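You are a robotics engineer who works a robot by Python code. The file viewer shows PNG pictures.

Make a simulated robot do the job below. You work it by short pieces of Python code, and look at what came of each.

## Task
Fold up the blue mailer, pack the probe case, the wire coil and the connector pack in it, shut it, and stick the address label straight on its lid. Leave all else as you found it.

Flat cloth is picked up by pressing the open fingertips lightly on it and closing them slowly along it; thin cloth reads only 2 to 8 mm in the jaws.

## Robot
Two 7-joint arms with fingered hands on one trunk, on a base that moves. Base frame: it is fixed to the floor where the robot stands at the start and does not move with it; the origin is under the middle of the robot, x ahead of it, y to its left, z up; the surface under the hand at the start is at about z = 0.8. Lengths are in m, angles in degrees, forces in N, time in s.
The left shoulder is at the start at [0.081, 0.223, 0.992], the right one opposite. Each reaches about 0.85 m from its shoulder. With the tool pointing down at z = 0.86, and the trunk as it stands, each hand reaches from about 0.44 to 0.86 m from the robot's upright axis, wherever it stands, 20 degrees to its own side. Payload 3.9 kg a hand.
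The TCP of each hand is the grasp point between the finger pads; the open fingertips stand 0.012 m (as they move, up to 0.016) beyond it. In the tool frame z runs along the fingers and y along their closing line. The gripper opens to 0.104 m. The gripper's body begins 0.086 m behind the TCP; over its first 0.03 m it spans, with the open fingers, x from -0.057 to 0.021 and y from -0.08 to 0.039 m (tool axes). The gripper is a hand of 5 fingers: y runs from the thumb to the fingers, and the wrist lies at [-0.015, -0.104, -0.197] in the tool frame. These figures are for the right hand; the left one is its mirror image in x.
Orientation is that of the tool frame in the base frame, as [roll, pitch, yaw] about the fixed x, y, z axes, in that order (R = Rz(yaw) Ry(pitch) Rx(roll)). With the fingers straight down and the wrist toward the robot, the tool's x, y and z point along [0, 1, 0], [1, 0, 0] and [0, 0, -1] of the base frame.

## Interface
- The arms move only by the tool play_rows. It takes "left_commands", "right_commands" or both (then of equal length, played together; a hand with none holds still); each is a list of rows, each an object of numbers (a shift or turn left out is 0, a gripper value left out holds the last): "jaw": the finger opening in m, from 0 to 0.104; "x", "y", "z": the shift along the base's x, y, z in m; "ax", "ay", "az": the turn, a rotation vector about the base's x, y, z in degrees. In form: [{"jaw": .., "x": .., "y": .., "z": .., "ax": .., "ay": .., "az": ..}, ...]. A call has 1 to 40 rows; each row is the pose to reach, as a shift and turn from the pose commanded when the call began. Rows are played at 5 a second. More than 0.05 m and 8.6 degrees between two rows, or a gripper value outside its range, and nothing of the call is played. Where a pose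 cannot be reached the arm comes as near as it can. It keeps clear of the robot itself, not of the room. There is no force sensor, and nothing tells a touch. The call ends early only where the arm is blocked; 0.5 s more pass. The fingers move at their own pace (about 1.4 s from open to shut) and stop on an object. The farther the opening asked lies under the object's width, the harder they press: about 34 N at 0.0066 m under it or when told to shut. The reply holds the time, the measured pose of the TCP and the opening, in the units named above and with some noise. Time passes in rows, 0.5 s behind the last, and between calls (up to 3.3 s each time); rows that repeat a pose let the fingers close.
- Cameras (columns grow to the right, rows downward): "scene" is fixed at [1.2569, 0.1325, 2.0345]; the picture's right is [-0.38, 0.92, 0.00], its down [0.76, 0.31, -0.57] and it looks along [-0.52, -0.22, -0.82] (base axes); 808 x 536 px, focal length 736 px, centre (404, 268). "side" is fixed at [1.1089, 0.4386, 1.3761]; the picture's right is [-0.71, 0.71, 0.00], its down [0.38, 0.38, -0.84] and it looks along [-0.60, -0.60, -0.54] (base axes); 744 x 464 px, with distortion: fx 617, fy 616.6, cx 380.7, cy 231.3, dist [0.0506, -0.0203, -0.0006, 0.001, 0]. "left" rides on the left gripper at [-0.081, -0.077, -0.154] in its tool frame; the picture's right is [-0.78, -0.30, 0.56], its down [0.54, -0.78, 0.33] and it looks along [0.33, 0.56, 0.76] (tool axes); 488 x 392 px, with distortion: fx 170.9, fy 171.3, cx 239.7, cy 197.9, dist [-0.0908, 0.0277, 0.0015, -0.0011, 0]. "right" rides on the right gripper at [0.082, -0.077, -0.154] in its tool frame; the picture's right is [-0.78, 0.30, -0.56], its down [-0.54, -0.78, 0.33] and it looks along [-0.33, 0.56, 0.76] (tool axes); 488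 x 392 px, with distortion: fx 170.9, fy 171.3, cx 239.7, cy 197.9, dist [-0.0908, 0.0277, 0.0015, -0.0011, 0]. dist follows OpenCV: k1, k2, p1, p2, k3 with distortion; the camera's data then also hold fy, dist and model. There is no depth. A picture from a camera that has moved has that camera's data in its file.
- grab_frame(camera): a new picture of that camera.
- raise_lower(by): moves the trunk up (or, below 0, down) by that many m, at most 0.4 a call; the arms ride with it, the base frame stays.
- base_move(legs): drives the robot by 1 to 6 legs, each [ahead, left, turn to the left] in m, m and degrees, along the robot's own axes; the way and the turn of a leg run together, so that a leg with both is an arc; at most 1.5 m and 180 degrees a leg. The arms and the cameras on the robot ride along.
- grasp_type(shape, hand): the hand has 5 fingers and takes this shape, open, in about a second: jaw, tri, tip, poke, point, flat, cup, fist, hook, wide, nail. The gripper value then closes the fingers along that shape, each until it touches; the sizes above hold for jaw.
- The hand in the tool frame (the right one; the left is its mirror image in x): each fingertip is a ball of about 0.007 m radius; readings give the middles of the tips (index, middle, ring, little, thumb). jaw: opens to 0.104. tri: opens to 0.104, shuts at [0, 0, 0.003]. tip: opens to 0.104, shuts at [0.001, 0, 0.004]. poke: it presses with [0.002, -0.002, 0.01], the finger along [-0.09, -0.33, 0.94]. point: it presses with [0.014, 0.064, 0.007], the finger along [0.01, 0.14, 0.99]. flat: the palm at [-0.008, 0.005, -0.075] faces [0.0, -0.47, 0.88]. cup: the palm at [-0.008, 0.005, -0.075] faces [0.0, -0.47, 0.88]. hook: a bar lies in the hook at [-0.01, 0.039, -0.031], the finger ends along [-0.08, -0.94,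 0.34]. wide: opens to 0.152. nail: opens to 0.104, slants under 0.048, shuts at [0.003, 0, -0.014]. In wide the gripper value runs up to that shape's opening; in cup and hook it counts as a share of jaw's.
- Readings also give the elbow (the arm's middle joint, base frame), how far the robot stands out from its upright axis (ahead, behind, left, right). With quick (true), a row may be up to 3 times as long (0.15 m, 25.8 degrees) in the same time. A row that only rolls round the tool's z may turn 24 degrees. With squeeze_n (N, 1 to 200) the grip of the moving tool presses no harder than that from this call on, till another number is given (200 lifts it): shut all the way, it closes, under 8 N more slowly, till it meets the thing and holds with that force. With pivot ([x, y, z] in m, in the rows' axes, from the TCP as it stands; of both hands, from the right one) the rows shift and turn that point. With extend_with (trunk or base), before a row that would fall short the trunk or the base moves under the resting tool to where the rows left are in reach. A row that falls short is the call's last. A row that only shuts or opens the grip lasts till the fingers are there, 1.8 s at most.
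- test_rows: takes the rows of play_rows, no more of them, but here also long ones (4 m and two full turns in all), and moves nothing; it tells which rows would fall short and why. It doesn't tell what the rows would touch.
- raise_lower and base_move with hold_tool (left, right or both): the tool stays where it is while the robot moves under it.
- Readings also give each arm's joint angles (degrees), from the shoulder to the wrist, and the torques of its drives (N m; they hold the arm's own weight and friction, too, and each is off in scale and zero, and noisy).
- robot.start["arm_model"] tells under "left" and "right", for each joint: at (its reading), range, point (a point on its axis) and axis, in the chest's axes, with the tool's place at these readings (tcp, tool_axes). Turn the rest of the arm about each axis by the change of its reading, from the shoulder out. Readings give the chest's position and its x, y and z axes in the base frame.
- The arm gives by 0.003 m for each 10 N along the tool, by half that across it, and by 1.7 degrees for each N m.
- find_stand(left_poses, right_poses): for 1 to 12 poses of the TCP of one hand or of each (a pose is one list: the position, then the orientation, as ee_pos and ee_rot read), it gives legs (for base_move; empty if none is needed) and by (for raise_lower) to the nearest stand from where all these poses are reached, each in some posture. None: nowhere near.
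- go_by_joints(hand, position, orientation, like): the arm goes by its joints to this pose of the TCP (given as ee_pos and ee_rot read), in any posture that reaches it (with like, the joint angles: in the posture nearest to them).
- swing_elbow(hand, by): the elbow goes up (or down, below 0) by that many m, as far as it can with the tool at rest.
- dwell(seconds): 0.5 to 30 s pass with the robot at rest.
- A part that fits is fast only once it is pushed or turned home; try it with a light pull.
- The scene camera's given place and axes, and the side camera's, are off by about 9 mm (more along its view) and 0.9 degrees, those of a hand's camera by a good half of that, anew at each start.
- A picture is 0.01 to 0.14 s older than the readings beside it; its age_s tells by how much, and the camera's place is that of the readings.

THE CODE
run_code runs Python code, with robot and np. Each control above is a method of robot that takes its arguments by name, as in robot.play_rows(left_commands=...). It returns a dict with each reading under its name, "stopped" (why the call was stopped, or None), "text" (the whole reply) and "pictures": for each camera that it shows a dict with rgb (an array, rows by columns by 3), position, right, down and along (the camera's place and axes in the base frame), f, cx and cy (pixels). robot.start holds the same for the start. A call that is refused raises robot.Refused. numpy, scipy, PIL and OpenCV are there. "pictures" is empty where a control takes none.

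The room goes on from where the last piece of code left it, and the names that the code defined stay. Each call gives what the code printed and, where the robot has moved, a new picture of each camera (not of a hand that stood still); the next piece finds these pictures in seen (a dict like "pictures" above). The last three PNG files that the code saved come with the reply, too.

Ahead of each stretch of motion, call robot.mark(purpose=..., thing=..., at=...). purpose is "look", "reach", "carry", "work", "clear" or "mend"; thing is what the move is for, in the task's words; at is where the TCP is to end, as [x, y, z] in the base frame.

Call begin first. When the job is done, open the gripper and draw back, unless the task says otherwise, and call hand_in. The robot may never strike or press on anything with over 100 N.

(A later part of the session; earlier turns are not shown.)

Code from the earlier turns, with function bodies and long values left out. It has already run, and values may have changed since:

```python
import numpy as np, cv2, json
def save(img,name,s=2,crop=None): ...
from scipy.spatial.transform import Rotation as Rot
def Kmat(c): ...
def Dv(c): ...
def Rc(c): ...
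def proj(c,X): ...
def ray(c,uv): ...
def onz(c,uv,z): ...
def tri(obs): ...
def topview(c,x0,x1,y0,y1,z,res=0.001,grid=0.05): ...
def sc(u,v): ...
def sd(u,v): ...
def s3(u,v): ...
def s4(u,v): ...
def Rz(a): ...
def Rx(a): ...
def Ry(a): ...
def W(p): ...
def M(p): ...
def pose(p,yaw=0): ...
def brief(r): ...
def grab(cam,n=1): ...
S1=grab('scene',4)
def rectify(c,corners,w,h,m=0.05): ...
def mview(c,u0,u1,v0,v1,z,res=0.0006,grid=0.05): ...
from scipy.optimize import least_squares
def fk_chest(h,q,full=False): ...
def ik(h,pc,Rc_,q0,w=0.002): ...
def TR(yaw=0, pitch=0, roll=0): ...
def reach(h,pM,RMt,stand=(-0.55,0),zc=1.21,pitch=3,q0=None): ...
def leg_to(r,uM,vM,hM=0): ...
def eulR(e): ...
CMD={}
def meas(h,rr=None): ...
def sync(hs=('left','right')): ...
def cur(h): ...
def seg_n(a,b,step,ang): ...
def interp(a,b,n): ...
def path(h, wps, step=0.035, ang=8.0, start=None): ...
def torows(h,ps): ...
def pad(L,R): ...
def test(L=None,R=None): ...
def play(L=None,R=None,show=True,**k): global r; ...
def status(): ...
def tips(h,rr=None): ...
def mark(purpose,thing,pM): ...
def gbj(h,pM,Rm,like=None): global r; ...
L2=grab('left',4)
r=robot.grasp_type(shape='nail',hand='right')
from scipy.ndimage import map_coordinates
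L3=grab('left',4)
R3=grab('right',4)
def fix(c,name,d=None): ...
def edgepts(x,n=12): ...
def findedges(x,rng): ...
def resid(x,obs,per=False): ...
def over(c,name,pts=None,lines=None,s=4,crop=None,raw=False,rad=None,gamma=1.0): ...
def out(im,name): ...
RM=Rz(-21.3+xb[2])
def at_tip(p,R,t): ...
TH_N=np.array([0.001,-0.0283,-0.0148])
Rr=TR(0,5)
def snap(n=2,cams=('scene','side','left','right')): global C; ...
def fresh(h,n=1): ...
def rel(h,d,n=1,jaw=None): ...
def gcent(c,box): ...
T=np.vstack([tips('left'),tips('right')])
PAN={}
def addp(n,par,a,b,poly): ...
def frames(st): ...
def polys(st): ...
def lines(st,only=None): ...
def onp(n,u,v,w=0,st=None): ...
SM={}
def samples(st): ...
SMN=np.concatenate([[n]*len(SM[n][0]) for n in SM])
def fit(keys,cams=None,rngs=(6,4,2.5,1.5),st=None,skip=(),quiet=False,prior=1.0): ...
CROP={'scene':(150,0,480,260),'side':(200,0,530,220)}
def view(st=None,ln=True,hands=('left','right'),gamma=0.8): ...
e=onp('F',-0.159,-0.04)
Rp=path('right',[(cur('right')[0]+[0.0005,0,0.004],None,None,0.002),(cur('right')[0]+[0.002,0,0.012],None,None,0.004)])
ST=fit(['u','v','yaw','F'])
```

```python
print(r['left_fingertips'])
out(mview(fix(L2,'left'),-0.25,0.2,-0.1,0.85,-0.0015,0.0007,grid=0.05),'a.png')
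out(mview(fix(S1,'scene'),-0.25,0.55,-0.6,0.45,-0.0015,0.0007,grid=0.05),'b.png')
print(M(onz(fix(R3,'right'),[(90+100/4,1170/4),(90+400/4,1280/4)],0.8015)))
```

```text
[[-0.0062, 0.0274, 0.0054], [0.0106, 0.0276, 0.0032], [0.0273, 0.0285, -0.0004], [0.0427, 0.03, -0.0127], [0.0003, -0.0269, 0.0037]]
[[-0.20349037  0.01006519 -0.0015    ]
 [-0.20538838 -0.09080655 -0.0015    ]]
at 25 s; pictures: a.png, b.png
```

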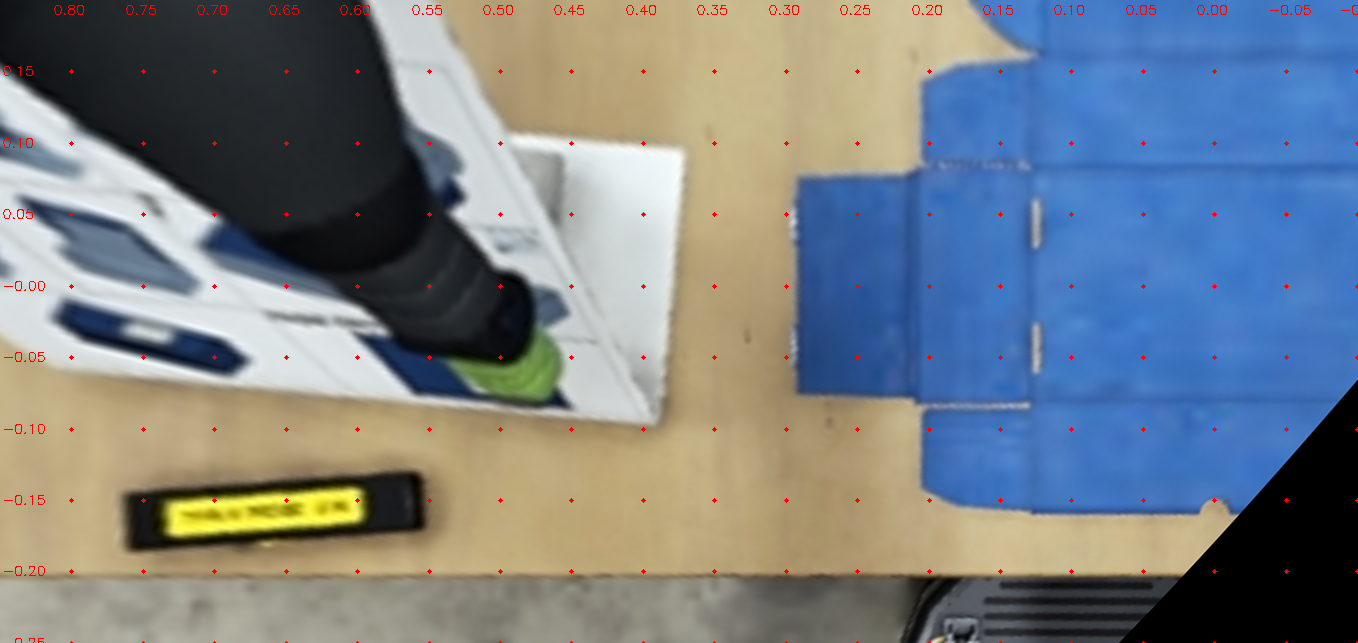

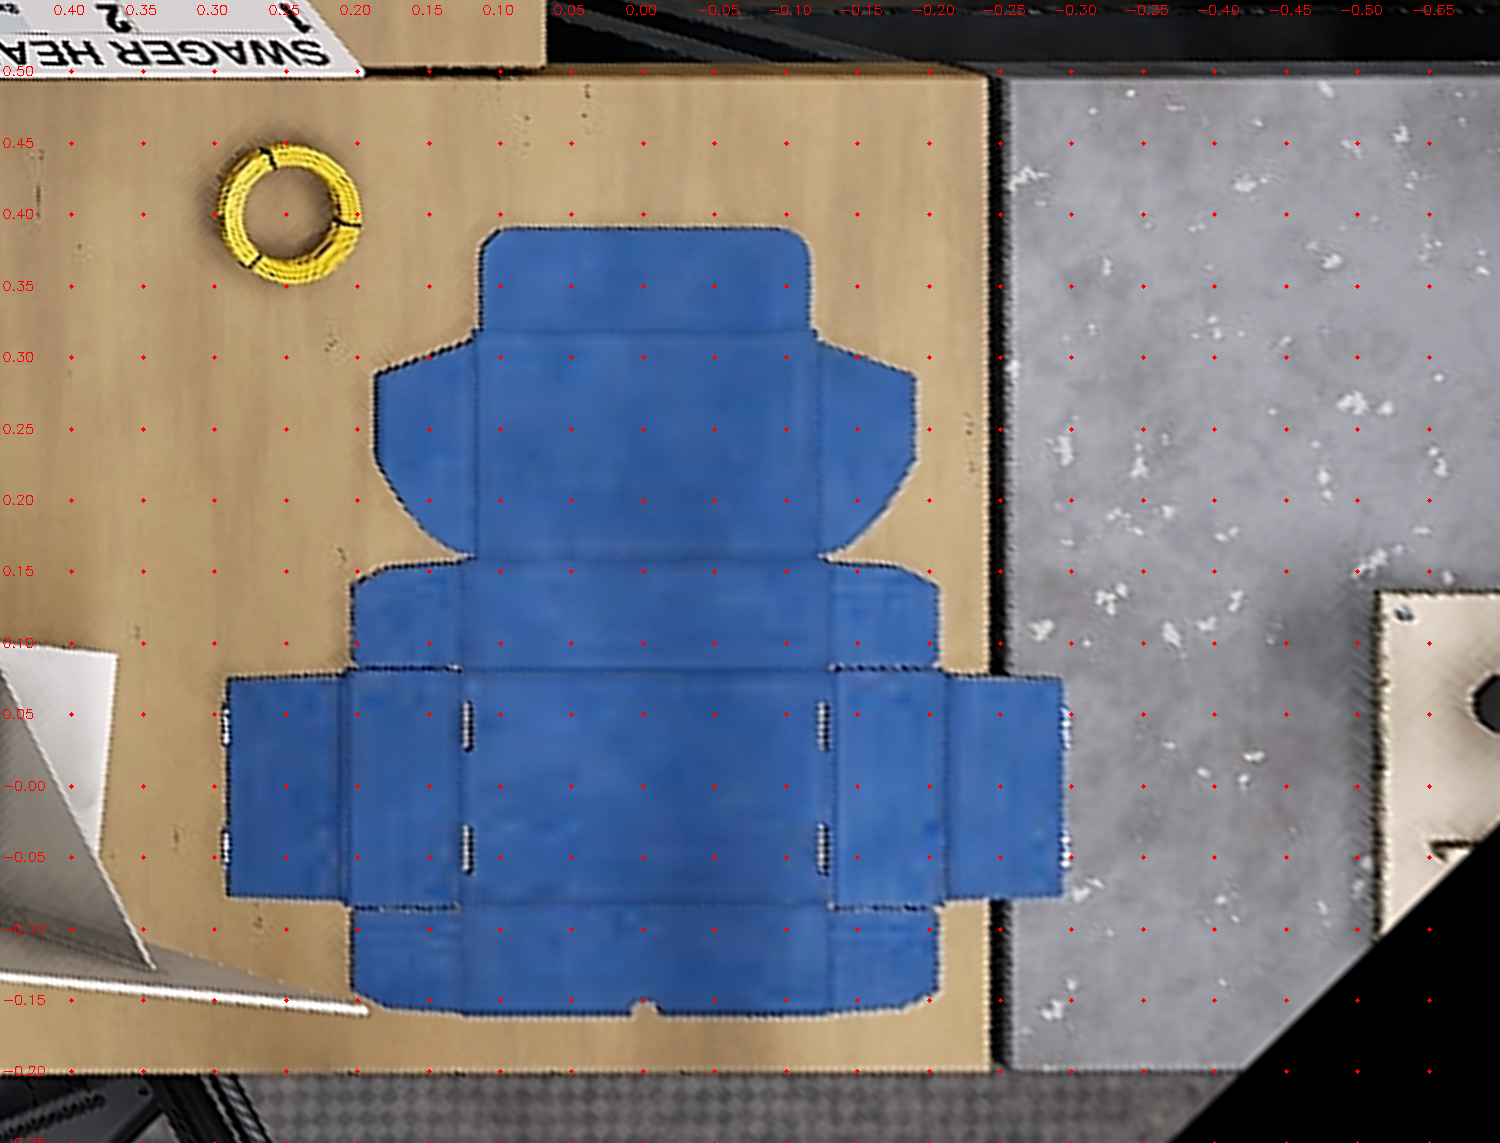

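```python
pl=cur('left')[0]
mark('carry','blue mailer',pl+[-0.165,0,0])
Rp=path('right',[([-0.14,-0.09,0.06],TR(0,15),None,-5)])
Lp=path('left',[(pl+[-0.004,0,0],None,None,-1),(pl+[-0.08,0,0],None,None,0.016)])
test(Lp,Rp)
play(Lp,Rp); snap(2); st=dict(ST); st['u']-=0.08; st['F']=0; ST=fit(['u','v','yaw'],st=st,rngs=(12,8,5,3,1.5)); print(r['left_fingertips'])
```

```text
every row is in reach
left fingertips at the last pose, as now bent (base frame): [[0.061, -0.461, 0.807], [0.077, -0.466, 0.808], [0.093, -0.469, 0.812], [0.108, -0.474, 0.824], [0.077, -0.408, 0.81]]
right fingertips at the last pose, as now bent (base frame): [[-0.026, -0.573, 0.884], [-0.066, -0.569, 0.907], [-0.077, -0.582, 0.914], [-0.084, -0.592, 0.921], [-0.076, -0.554, 0.87]]
t 27.0 stopped: None
left M [-0.0748, 0.0754, 0.0116] err mm [0.2, 0.4, 3.1] deg [-0.0, 0.1, 0.3] w 0.0401 jaw q [39, 37, -56, 103, 69, -62, -31] tau [7.23, 2.3, 2.85, 3.63, 0.48, -0.21, 0.0] elb [-0.3, 0.41, 0.2]
right M [-0.1398, -0.089, 0.0606] err mm [0.2, 1.0, 0.6] deg [0.1, 0.3, -0.2] w 0.0403 nail q [30, 37, -76, 137, -16, -96, 77] tau [7.29, -0.02, 3.64, 5.2, -0.74, 0.29, -0.07] elb [-0.34, -0.4, 0.17]
{'u': -0.0716, 'v': 0.002, 'yaw': -0.69} [('scene', 22, 0.3), ('side', 34, 1.34), ('left', 12, 1.0), ('right', 23, 1.0)]
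[[-0.0056, 0.0267, 0.0048], [0.0117, 0.0271, 0.003], [0.0273, 0.0285, -0.0004], [0.0427, 0.03, -0.0127], [0.0003, -0.0269, 0.0037]]
at 27 s; pictures: scene, right, left, side
```

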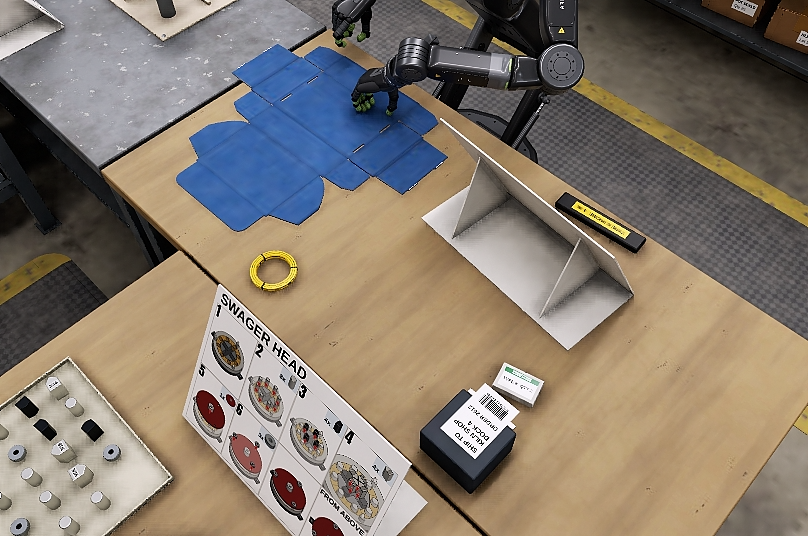

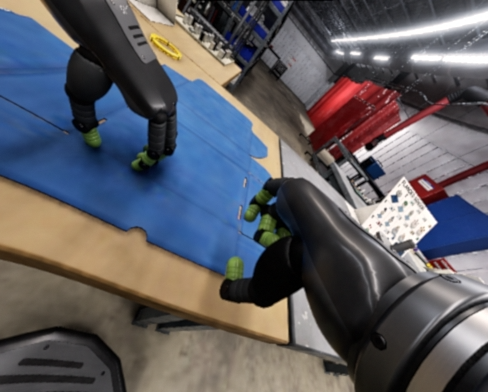

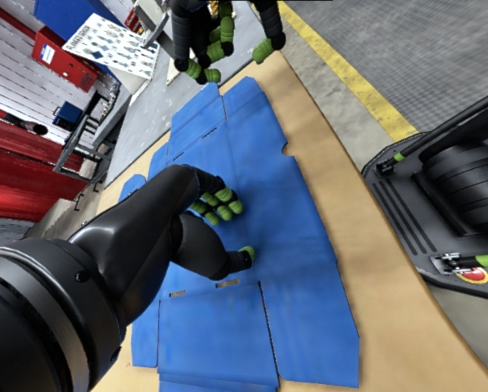

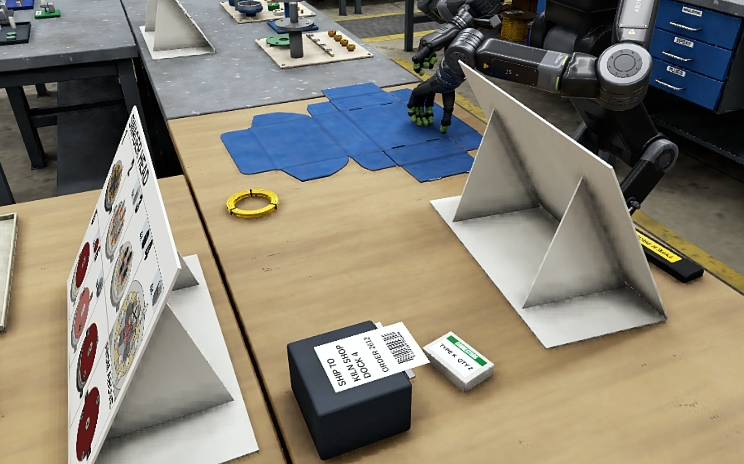

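```python
st=dict(ST); st.update(u=0.007,v=0.0016,yaw=1.2); ST=fit(['u','v','yaw'],st=st)
mark('mend','blue mailer',[0.035,0.115,0.02])
Lp=path('left',[(cur('left')[0]+[0.01,0.005,0.02],None,None,-1),([0.035,0.115,0.03],TR(-85),0.104)])
play(Lp,None)
r=robot.grasp_type(shape='flat',hand='left'); print(r['left_fingertips'],r['left_grip_width']); print(np.round(tips('left'),3))
```

```text
{'u': 0.0055, 'v': 0.0014, 'yaw': 1.23} [('scene', 255, 0.25), ('side', 235, 0.26), ('left', 126, 0.16), ('right', 129, 0.2)]
t 29.3 stopped: None
left M [0.0345, 0.1146, 0.0285] err mm [-0.5, -0.4, -1.5] deg [0.4, 0.4, 0.3] w 0.0966 jaw q [51, 29, -53, 76, 82, -71, -56] tau [13.26, 0.73, 5.02, 3.32, 0.73, 0.28, -0.04] elb [-0.24, 0.37, 0.23]
right M [-0.1398, -0.0886, 0.0609] err mm [0.2, 1.4, 0.9] deg [0.1, 0.3, -0.2] w 0.0403 nail q [30, 37, -76, 137, -16, -96, 77] tau [7.88, 1.06, 4.08, 5.92, -0.53, 0.29, -0.15] elb [-0.34, -0.4, 0.17]
[[-0.0108, 0.0913, -0.0187], [0.0097, 0.1034, -0.0161], [0.0324, 0.0945, -0.0195], [0.0535, 0.0716, -0.0324], [-0.0483, 0.0518, -0.0449]] 0.0
[[ 0.033  0.022  0.047]
 [ 0.054  0.012  0.044]
 [ 0.076  0.023  0.047]
 [ 0.095  0.048  0.06 ]
 [-0.008  0.058  0.074]]
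at 30 s; pictures: scene, left, side
```

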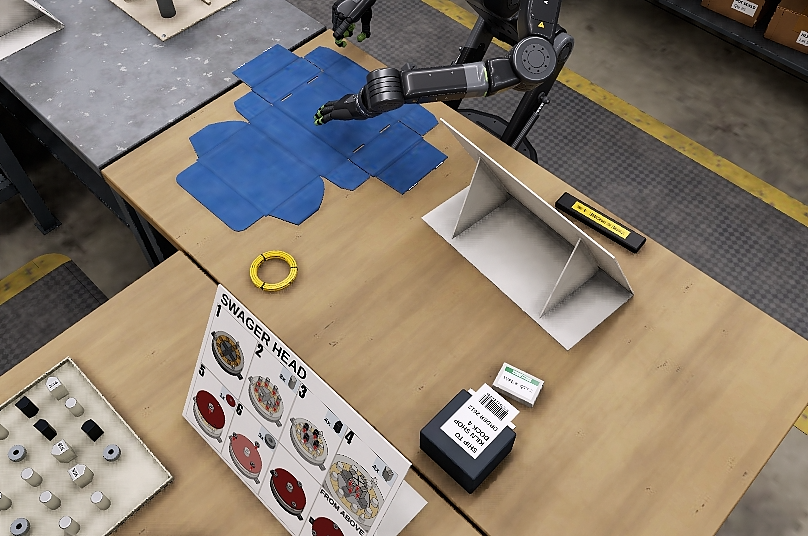

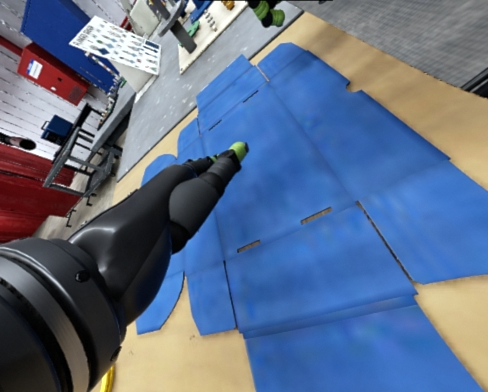

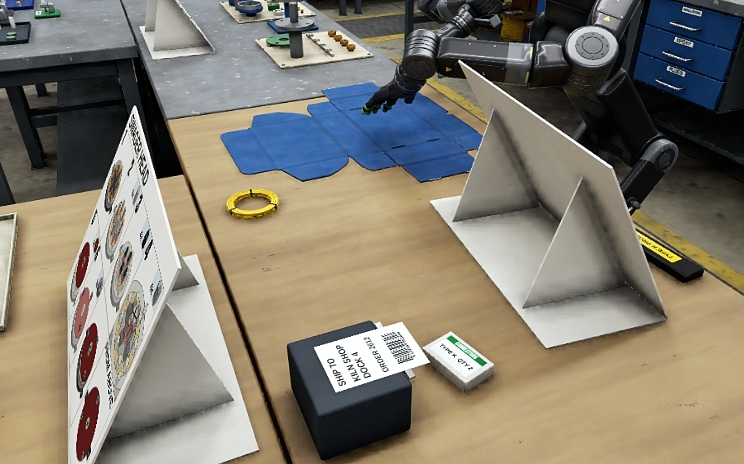

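```python
def torows(h,ps):
    p0,R0_,j0=CMD[h]; rows=[]
    for p,R,j in ps:
        d=W(p)-p0; rv=np.degrees(Rot.from_matrix(RM@R@R0_.T).as_rotvec())
        row=dict(x=float(d[0]),y=float(d[1]),z=float(d[2]),ax=float(rv[0]),ay=float(rv[1]),az=float(rv[2]))
        if not np.isnan(j): row['jaw']=float(max(0,j))
        rows.append(row)
    return rows
CMD['left'][2]=np.nan
FL_M=np.array([0.0097,0.1034,-0.0161])
Rl=TR(-85,12)
mark('reach','blue mailer',at_tip([0.045,-0.003,0.004],Rl,FL_M))
Lp=path('left',[(at_tip([0.045,-0.003,0.02],Rl,FL_M),Rl),(at_tip([0.045,-0.003,0.004],Rl,FL_M),None,None,0.008)])
play(Lp,None); print(r['left_fingertips']); print(np.round(tips('left'),4))
mark('carry','blue mailer',cur('left')[0]+[-0.163,0,0])
Lp=path('left',[(cur('left')[0]+[-0.06,0,0],None,None,0.015)])
play(Lp,None); print(r['left_fingertips']); print(np.round(tips('left'),4))
```

```text
t 32.4 stopped: None
left M [0.0267, 0.0947, -0.0335] err mm [-0.1, 1.1, -0.3] deg [0.4, 0.5, 0.1] w 0.0 flat q [42, 26, -47, 67, 90, -64, -73] tau [12.04, 1.21, 4.44, 4.35, 0.97, 0.21, 0.08] elb [-0.27, 0.36, 0.19]
right M [-0.1398, -0.0886, 0.0609] err mm [0.2, 1.4, 0.9] deg [0.1, 0.3, -0.2] w 0.0403 nail q [30, 37, -76, 137, -16, -96, 77] tau [8.02, 0.63, 3.9, 5.79, -0.59, 0.28, -0.22] elb [-0.34, -0.4, 0.17]
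[[-0.0108, 0.0932, -0.0211], [0.0109, 0.1056, -0.0192], [0.0334, 0.0982, -0.0242], [0.0544, 0.0752, -0.0362], [-0.0412, 0.0564, -0.0466]]
[[ 0.024   0.007   0.006 ]
 [ 0.0468 -0.0035  0.0064]
 [ 0.0685  0.0067  0.0097]
 [ 0.0872  0.0334  0.0166]
 [-0.0097  0.0454  0.0238]]
t 33.8 stopped: None
left M [-0.0339, 0.0955, -0.0317] err mm [-0.7, 2.0, 1.5] deg [0.3, 0.1, -0.0] w 0.0 flat q [35, 34, -48, 84, 88, -59, -65] tau [10.21, 1.89, 5.15, 4.47, 1.06, 0.29, -0.07] elb [-0.31, 0.4, 0.18]
right M [-0.1399, -0.0885, 0.0608] err mm [0.1, 1.5, 0.8] deg [0.2, 0.3, -0.0] w 0.0403 nail q [30, 37, -76, 137, -16, -96, 77] tau [8.59, 0.17, 3.75, 5.36, -0.55, 0.22, -0.14] elb [-0.34, -0.4, 0.17]
[[-0.0108, 0.0932, -0.0211], [0.0109, 0.1056, -0.0192], [0.0334, 0.0982, -0.0242], [0.0544, 0.0752, -0.0362], [-0.0398, 0.0563, -0.047]]
[[-0.037   0.0079  0.0079]
 [-0.0143 -0.0027  0.0085]
 [ 0.0074  0.0075  0.0119]
 [ 0.0262  0.0342  0.0189]
 [-0.0694  0.0467  0.0258]]
at 34 s; pictures: scene, left, side
```

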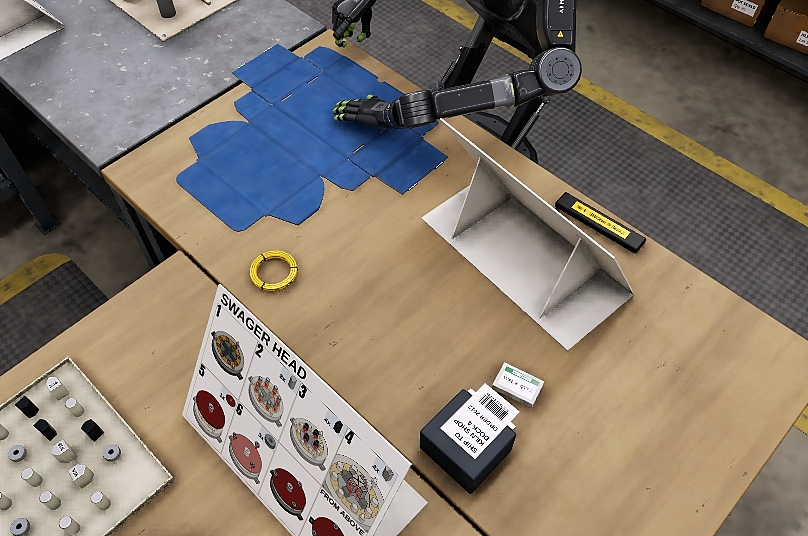

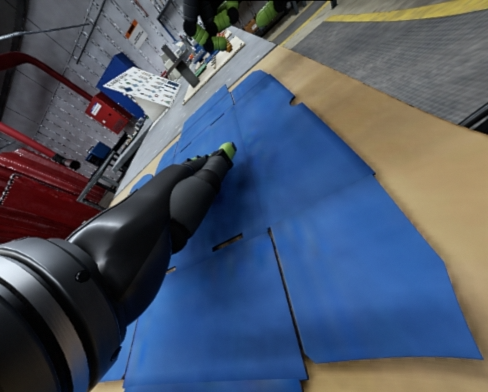

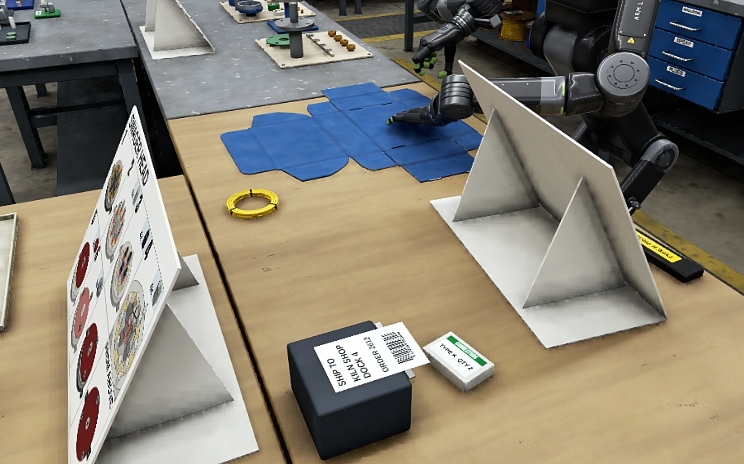

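```python
FL_M=np.array([0.0109,0.1056,-0.0192]); Rl=TR(-85,9)
mark('mend','blue mailer',at_tip([0.045,-0.003,0.002],Rl,FL_M))
Lp=path('left',[(at_tip([0.035,-0.003,0.014],Rl,FL_M),Rl),(at_tip([0.045,-0.003,0.009],Rl,FL_M),None,None,-1),(at_tip([0.045,-0.003,0.001],Rl,FL_M),None,None,0.004)])
play(Lp,None); print(r['left_fingertips']); print(np.round(tips('left'),4))
```

```text
t 35.3 stopped: None
left M [0.0244, 0.0977, -0.0316] err mm [-1.0, 0.7, 2.9] deg [-0.2, 0.2, 0.1] w 0.0 flat q [43, 27, -49, 68, 88, -63, -70] tau [11.1, 0.64, 3.87, 3.56, 0.53, 0.02, -0.01] elb [-0.27, 0.36, 0.19]
right M [-0.1403, -0.0888, 0.0605] err mm [-0.3, 1.2, 0.5] deg [0.2, 0.3, -0.0] w 0.0403 nail q [30, 37, -76, 137, -16, -96, 77] tau [8.84, 1.33, 4.09, 5.54, -0.57, 0.24, -0.14] elb [-0.34, -0.4, 0.17]
[[-0.0111, 0.0948, -0.0226], [0.0109, 0.1071, -0.0211], [0.0334, 0.0982, -0.0242], [0.0544, 0.0752, -0.0362], [-0.0398, 0.0563, -0.047]]
[[ 0.0214  0.0071  0.0059]
 [ 0.0444 -0.0033  0.0063]
 [ 0.066   0.008   0.0079]
 [ 0.0848  0.0344  0.016 ]
 [-0.0108  0.0463  0.0239]]
at 35 s; pictures: scene, left, side
```

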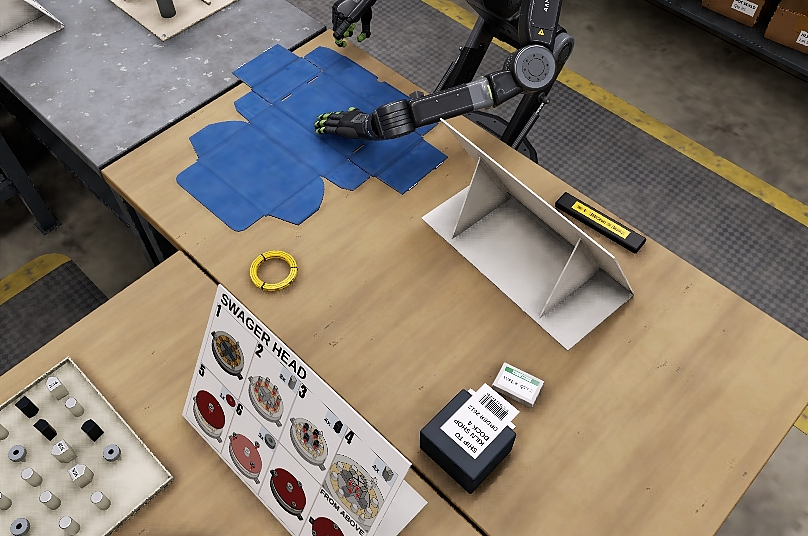

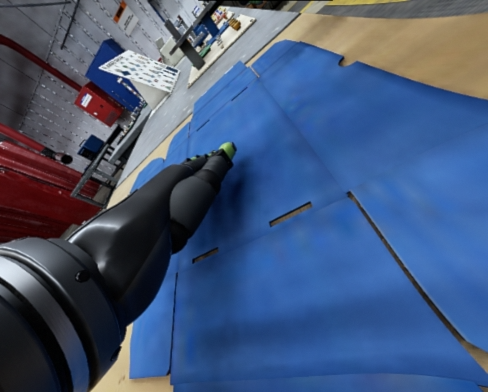

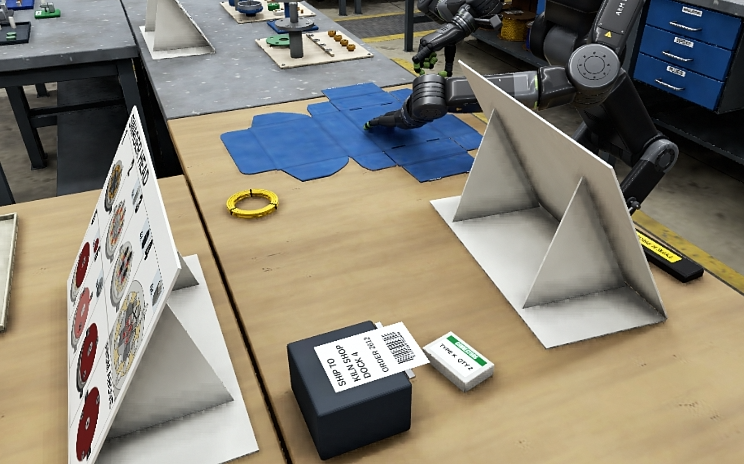

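```python
mark('carry','blue mailer',cur('left')[0]+[-0.163,0,0])
Lp=path('left',[(cur('left')[0]+[-0.05,0,0],None,None,0.0125)])
play(Lp,None); print(r['left_fingertips']); print(np.round(tips('left'),4))
```

```text
t 36.7 stopped: None
left M [-0.0237, 0.0965, -0.0323] err mm [1.0, -0.5, 2.2] deg [-0.1, 0.1, 0.4] w 0.0 flat q [37, 33, -50, 82, 87, -59, -63] tau [9.41, 2.39, 3.45, 3.37, 0.37, -0.41, -0.16] elb [-0.3, 0.39, 0.19]
right M [-0.1403, -0.0891, 0.0605] err mm [-0.3, 0.9, 0.5] deg [0.3, 0.3, -0.2] w 0.0403 nail q [30, 37, -76, 137, -16, -96, 77] tau [8.65, 0.64, 4.19, 5.09, -0.53, 0.3, -0.13] elb [-0.34, -0.4, 0.17]
[[-0.0117, 0.0975, -0.0249], [0.0109, 0.1071, -0.0211], [0.0334, 0.0982, -0.0242], [0.0544, 0.0752, -0.0362], [-0.0398, 0.0563, -0.047]]
[[-0.0266  0.0035  0.0077]
 [-0.0032 -0.0044  0.0055]
 [ 0.0183  0.0069  0.0071]
 [ 0.037   0.0334  0.0152]
 [-0.0587  0.0448  0.0231]]
at 37 s; pictures: scene, left, side
```

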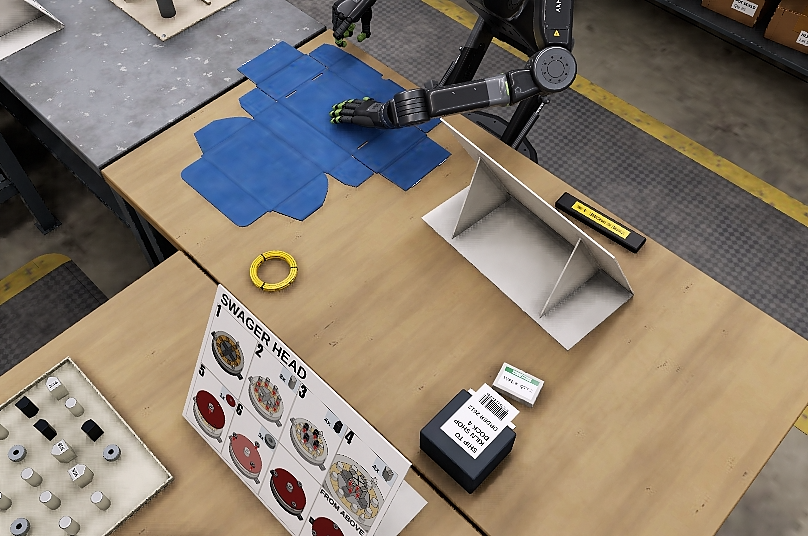

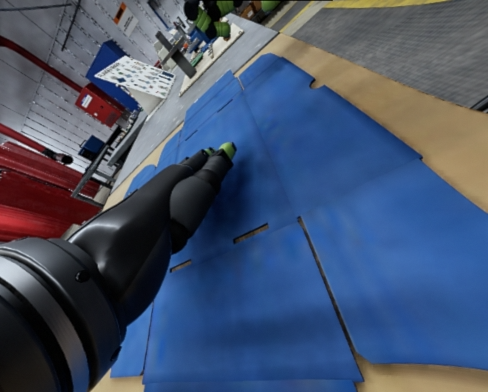

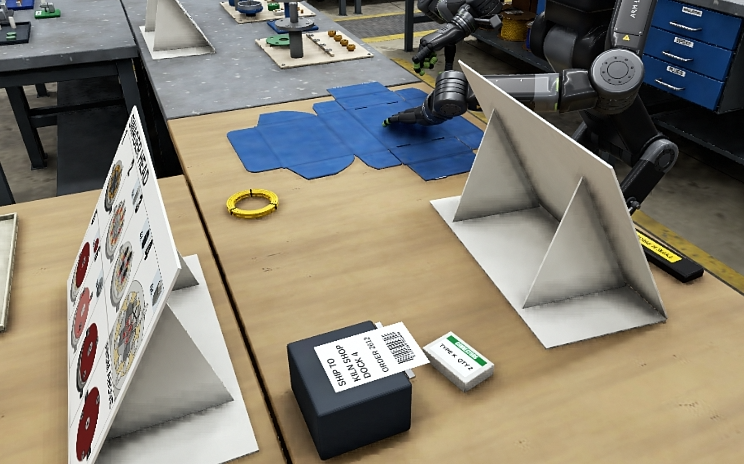

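```python
snap(1); st=dict(ST); st['u']-=0.018; ST=fit(['u','v','yaw'],st=st,rngs=(10,6,3,1.5)); u0=ST['u']
p=cur('left')[0]
Lp=path('left',[(p+[0,0,-0.007],None,None,0.0035),(p+[-0.045,0,-0.007],None,None,0.0115)])
play(Lp,None); print(r['left_fingertips']); print(np.round(tips('left'),4))
def refit(keys,guesses,cams=None):
    best=None
    for g in guesses:
        st=dict(ST); st.update(g)
        sc_=score(st,cams)
        if best is None or sc_>best[0]: best=(sc_,st)
    return fit(keys,st=best[1],cams=cams)
def score(st,cams=None):
    pl=polys(st); tot=0
    for k in cams or('scene','side'):
        cc=fix(C[k],k); im=cc['rgb'].astype(int); bl=im[...,2]-im[...,0]; lum=im.mean(2)
        w=np.where(bl>28,1.,np.where((bl<10)&(lum>85),-1.,0.)); msk=np.zeros(w.shape,np.uint8)
        for p in pl.values():
            pp=np.vstack([np.linspace(p[i],p[(i+1)%len(p)],4) for i in range(len(p))]); q=proj(cc,W(pp))
            if q.min()>-900: cv2.fillPoly(msk,[np.round(q*8).astype(np.int32)],1,shift=3)
        tot+=(w*msk).sum()
    return tot
snap(1); ST=refit(['u','v','yaw'],[dict(u=u0-d) for d in np.arange(0,0.06,0.005)])
```

```text
{'u': -0.009, 'v': 0.0012, 'yaw': 0.77} [('scene', 250, 0.23), ('side', 226, 0.24), ('left', 117, 0.33), ('right', 135, 0.28)]
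t 38.4 stopped: None
left M [-0.0685, 0.0963, -0.0344] err mm [1.2, -0.7, 7.1] deg [-1.1, -0.1, 0.6] w 0.0958 flat q [31, 37, -50, 92, 84, -55, -59] tau [5.76, 3.78, 1.9, 2.16, -0.42, -1.05, -0.31] elb [-0.33, 0.41, 0.18]
right M [-0.1403, -0.0888, 0.0605] err mm [-0.3, 1.2, 0.5] deg [0.2, 0.2, -0.0] w 0.0403 nail q [30, 37, -76, 137, -16, -96, 77] tau [8.6, 0.71, 4.2, 5.31, -0.57, 0.23, -0.12] elb [-0.34, -0.4, 0.17]
[[-0.0108, 0.096, -0.0254], [0.0109, 0.1071, -0.0211], [0.0334, 0.0982, -0.0242], [0.0544, 0.0752, -0.0362], [-0.0398, 0.0563, -0.047]]
[[-0.0705  0.0056  0.0074]
 [-0.0478 -0.0039  0.0052]
 [-0.0263  0.0075  0.0066]
 [-0.0078  0.0342  0.0144]
 [-0.1035  0.0454  0.0217]]
{'u': -0.0516, 'v': 0.0014, 'yaw': 0.44} [('scene', 242, 0.23), ('side', 208, 0.22), ('left', 110, 0.27), ('right', 134, 0.27)]
at 38 s; pictures: scene, left, side
```

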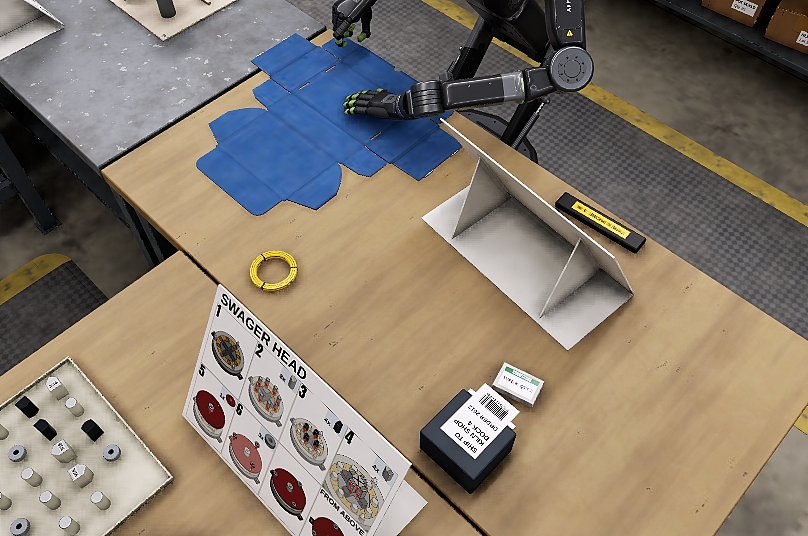

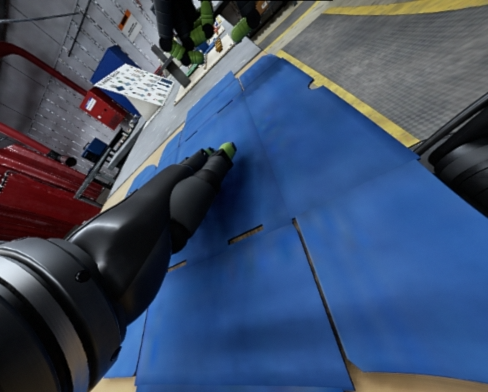

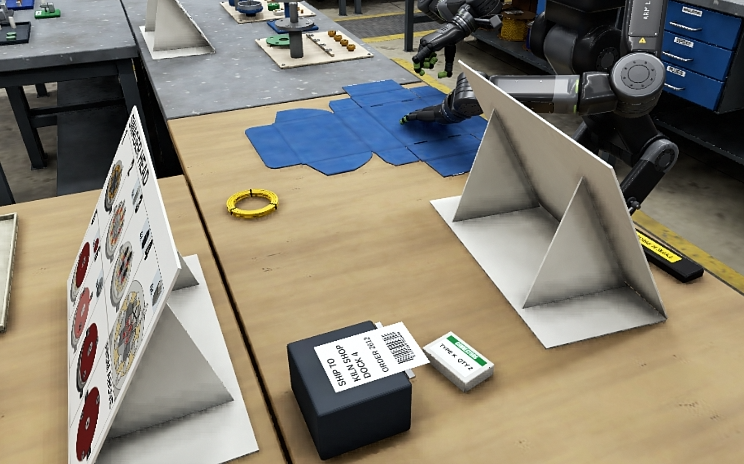

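```python
p=cur('left')[0]; u0=ST['u']
Lp=path('left',[(p+[-0.111,0,0],None,None,0.0185)])
test(Lp,None)
play(Lp,None); print(np.round(tips('left'),4))
snap(2); ST=refit(['u','v','yaw'],[dict(u=u0-d) for d in np.arange(0.06,0.12,0.005)]); ST=fit(['u','v','yaw','F','EFl','EFr']); view()
```

```text
every row is in reach
left fingertips at the last pose, as now bent (base frame): [[-0.055, -0.461, 0.802], [-0.037, -0.479, 0.799], [-0.013, -0.476, 0.801], [0.015, -0.458, 0.809], [-0.071, -0.413, 0.818]]
t 40.2 stopped: None
left M [-0.1799, 0.0945, -0.0349] err mm [0.8, -2.4, 6.6] deg [-1.5, -0.1, 0.6] w 0.0958 flat q [18, 48, -51, 113, 74, -47, -48] tau [2.37, 5.88, 0.3, 2.74, -0.54, -1.37, -0.21] elb [-0.4, 0.46, 0.19]
right M [-0.1402, -0.0888, 0.0605] err mm [-0.2, 1.2, 0.5] deg [0.2, 0.2, -0.0] w 0.0403 nail q [30, 37, -76, 137, -16, -96, 77] tau [8.4, 0.04, 4.03, 5.59, -0.54, 0.26, -0.13] elb [-0.35, -0.4, 0.17]
[[-0.1835  0.0036  0.0059]
 [-0.1594 -0.0044  0.0045]
 [-0.1377  0.0061  0.0068]
 [-0.1192  0.0328  0.0144]
 [-0.215   0.0441  0.0216]]
{'u': -0.1602, 'v': 0.0019, 'yaw': -0.51} [('scene', 225, 0.28), ('side', 177, 0.24), ('left', 110, 0.39), ('right', 138, 0.44)]
{'u': -0.1596, 'v': 0.0017, 'yaw': -0.44, 'F': (1.1, 53), 'EFl': (1.1, 12), 'EFr': (-0.3, 40)} [('scene', 224, 0.24), ('side', 178, 0.24), ('left', 112, 0.35), ('right', 134, 0.38)]
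at 40 s; pictures: scene, left, side, a.png, b.png, c.png
```

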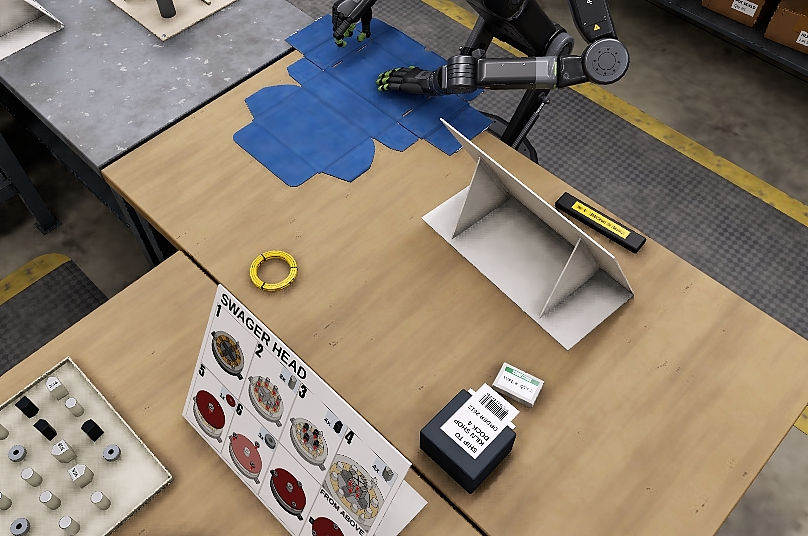

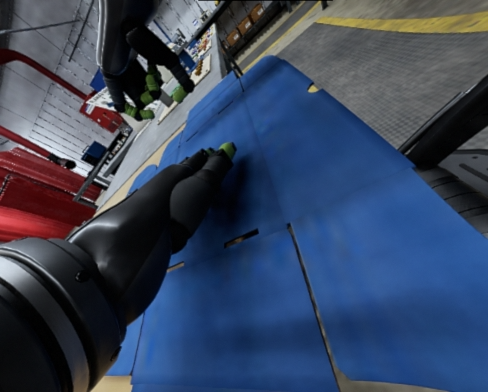

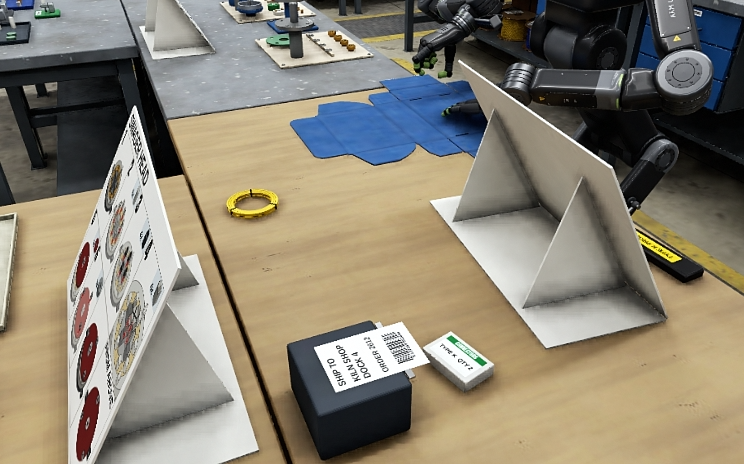

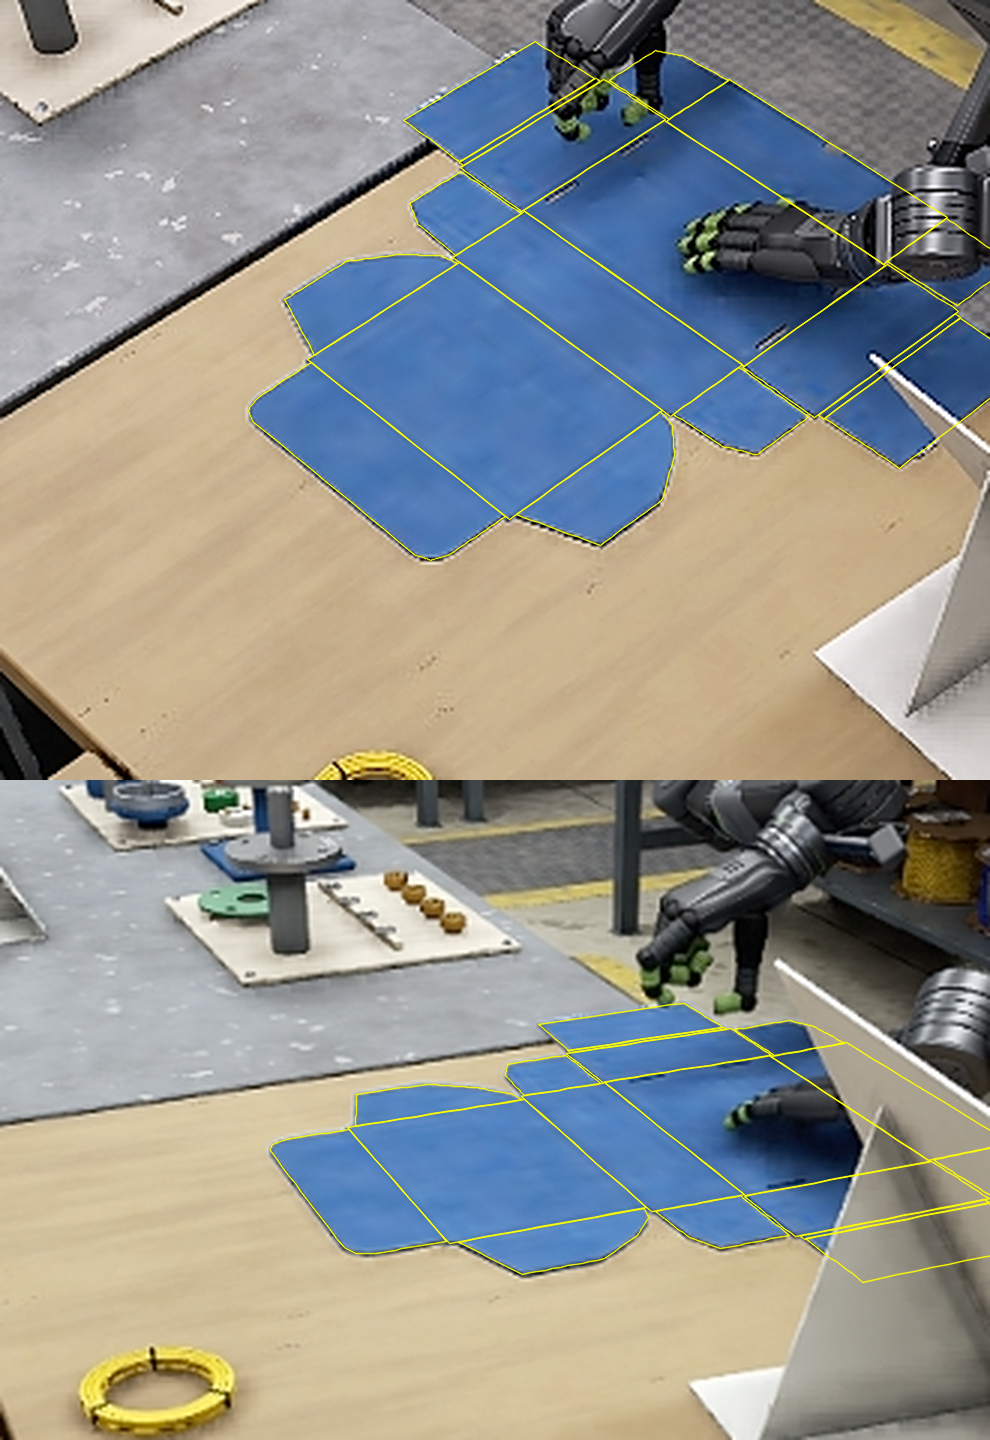

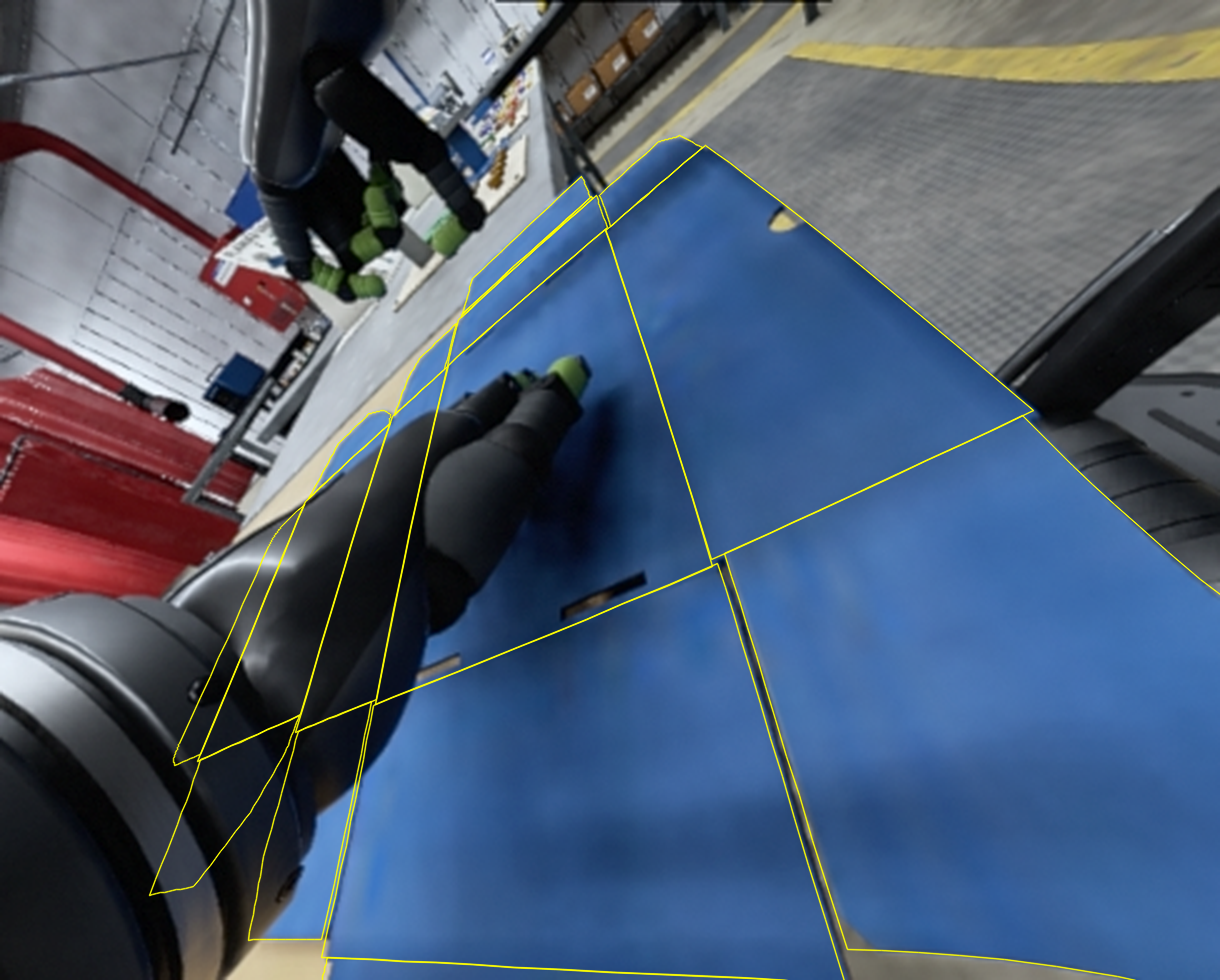

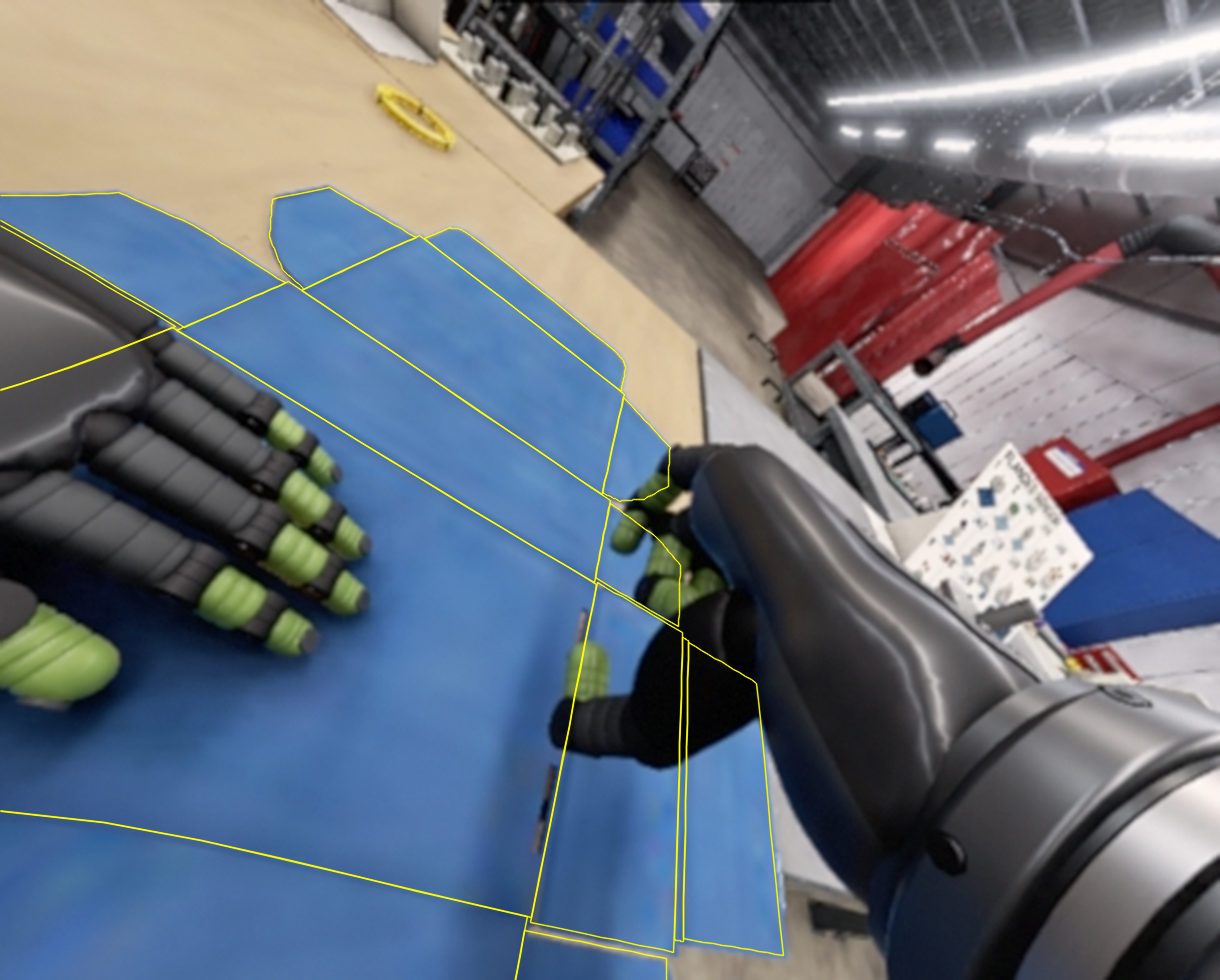

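```python
def B(p,st=None):
    R,t=frames(st or ST)['base']; return R@np.array(p,float)+t
def Binv(p,st=None):
    R,t=frames(st or ST)['base']; return (np.array(p,float)-t)@R
Rl=TR(-88,3)
mark('reach','blue mailer',at_tip(B([0.045,0.0,0.02]),Rl,FL_M))
p=cur('left')[0]
Lp=path('left',[(p+[0,0,0.018],None,None,0.009),(at_tip(B([0.045,0.0,0.022]),Rl,FL_M),Rl)])
play(Lp,None)
r=robot.base_move(legs=[[-0.19,0,0]],hold_tool='left'); print(r['stopped'],M([*r['robot x, y, heading'][:2],0]),r['robot x, y, heading'],r['chest position']); sync(['right']); status(); print(r['left_fingertips'])
```

```text
t 42.3 stopped: None
left M [-0.1294, 0.1034, -0.0047] err mm [-0.2, -2.0, -2.5] deg [0.3, 0.6, -0.1] w 0.0958 flat q [30, 44, -52, 109, 75, -61, -44] tau [7.88, 2.46, 4.62, 4.17, 0.53, 0.58, -0.04] elb [-0.35, 0.44, 0.2]
right M [-0.1401, -0.0889, 0.0606] err mm [-0.1, 1.1, 0.6] deg [0.2, 0.2, -0.0] w 0.0403 nail q [30, 37, -76, 137, -16, -96, 77] tau [8.27, 1.53, 3.75, 5.92, -0.56, 0.25, -0.15] elb [-0.35, -0.4, 0.17]
None [-0.67955623  0.00742264 -0.803     ] [-0.5149, -0.2793, -21.8] [-0.503, -0.2874, 1.2141]
t 47.0 stopped: None
left M [-0.1291, 0.1039, -0.0041] err mm [0.0, -1.5, -1.9] deg [0.4, 0.6, -0.2] w 0.0958 flat q [50, 24, -50, 64, 84, -71, -68] tau [13.35, 0.37, 4.53, 4.2, 0.85, 0.21, 0.1] elb [-0.43, 0.34, 0.22]
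right M [-0.3295, -0.0897, 0.0621] err mm [0.0, 0.0, 0.0] deg [0.0, 0.0, 0.0] w 0.0403 nail q [29, 37, -77, 139, -18, -97, 78] tau [7.67, 1.39, 4.03, 5.82, -0.63, 0.26, -0.09] elb [-0.54, -0.4, 0.17]
[[-0.0124, 0.0961, -0.0237], [0.0097, 0.1064, -0.0187], [0.0334, 0.0982, -0.0242], [0.0544, 0.0752, -0.0362], [-0.0398, 0.0563, -0.047]]
at 47 s; pictures: scene, right, left, side
```

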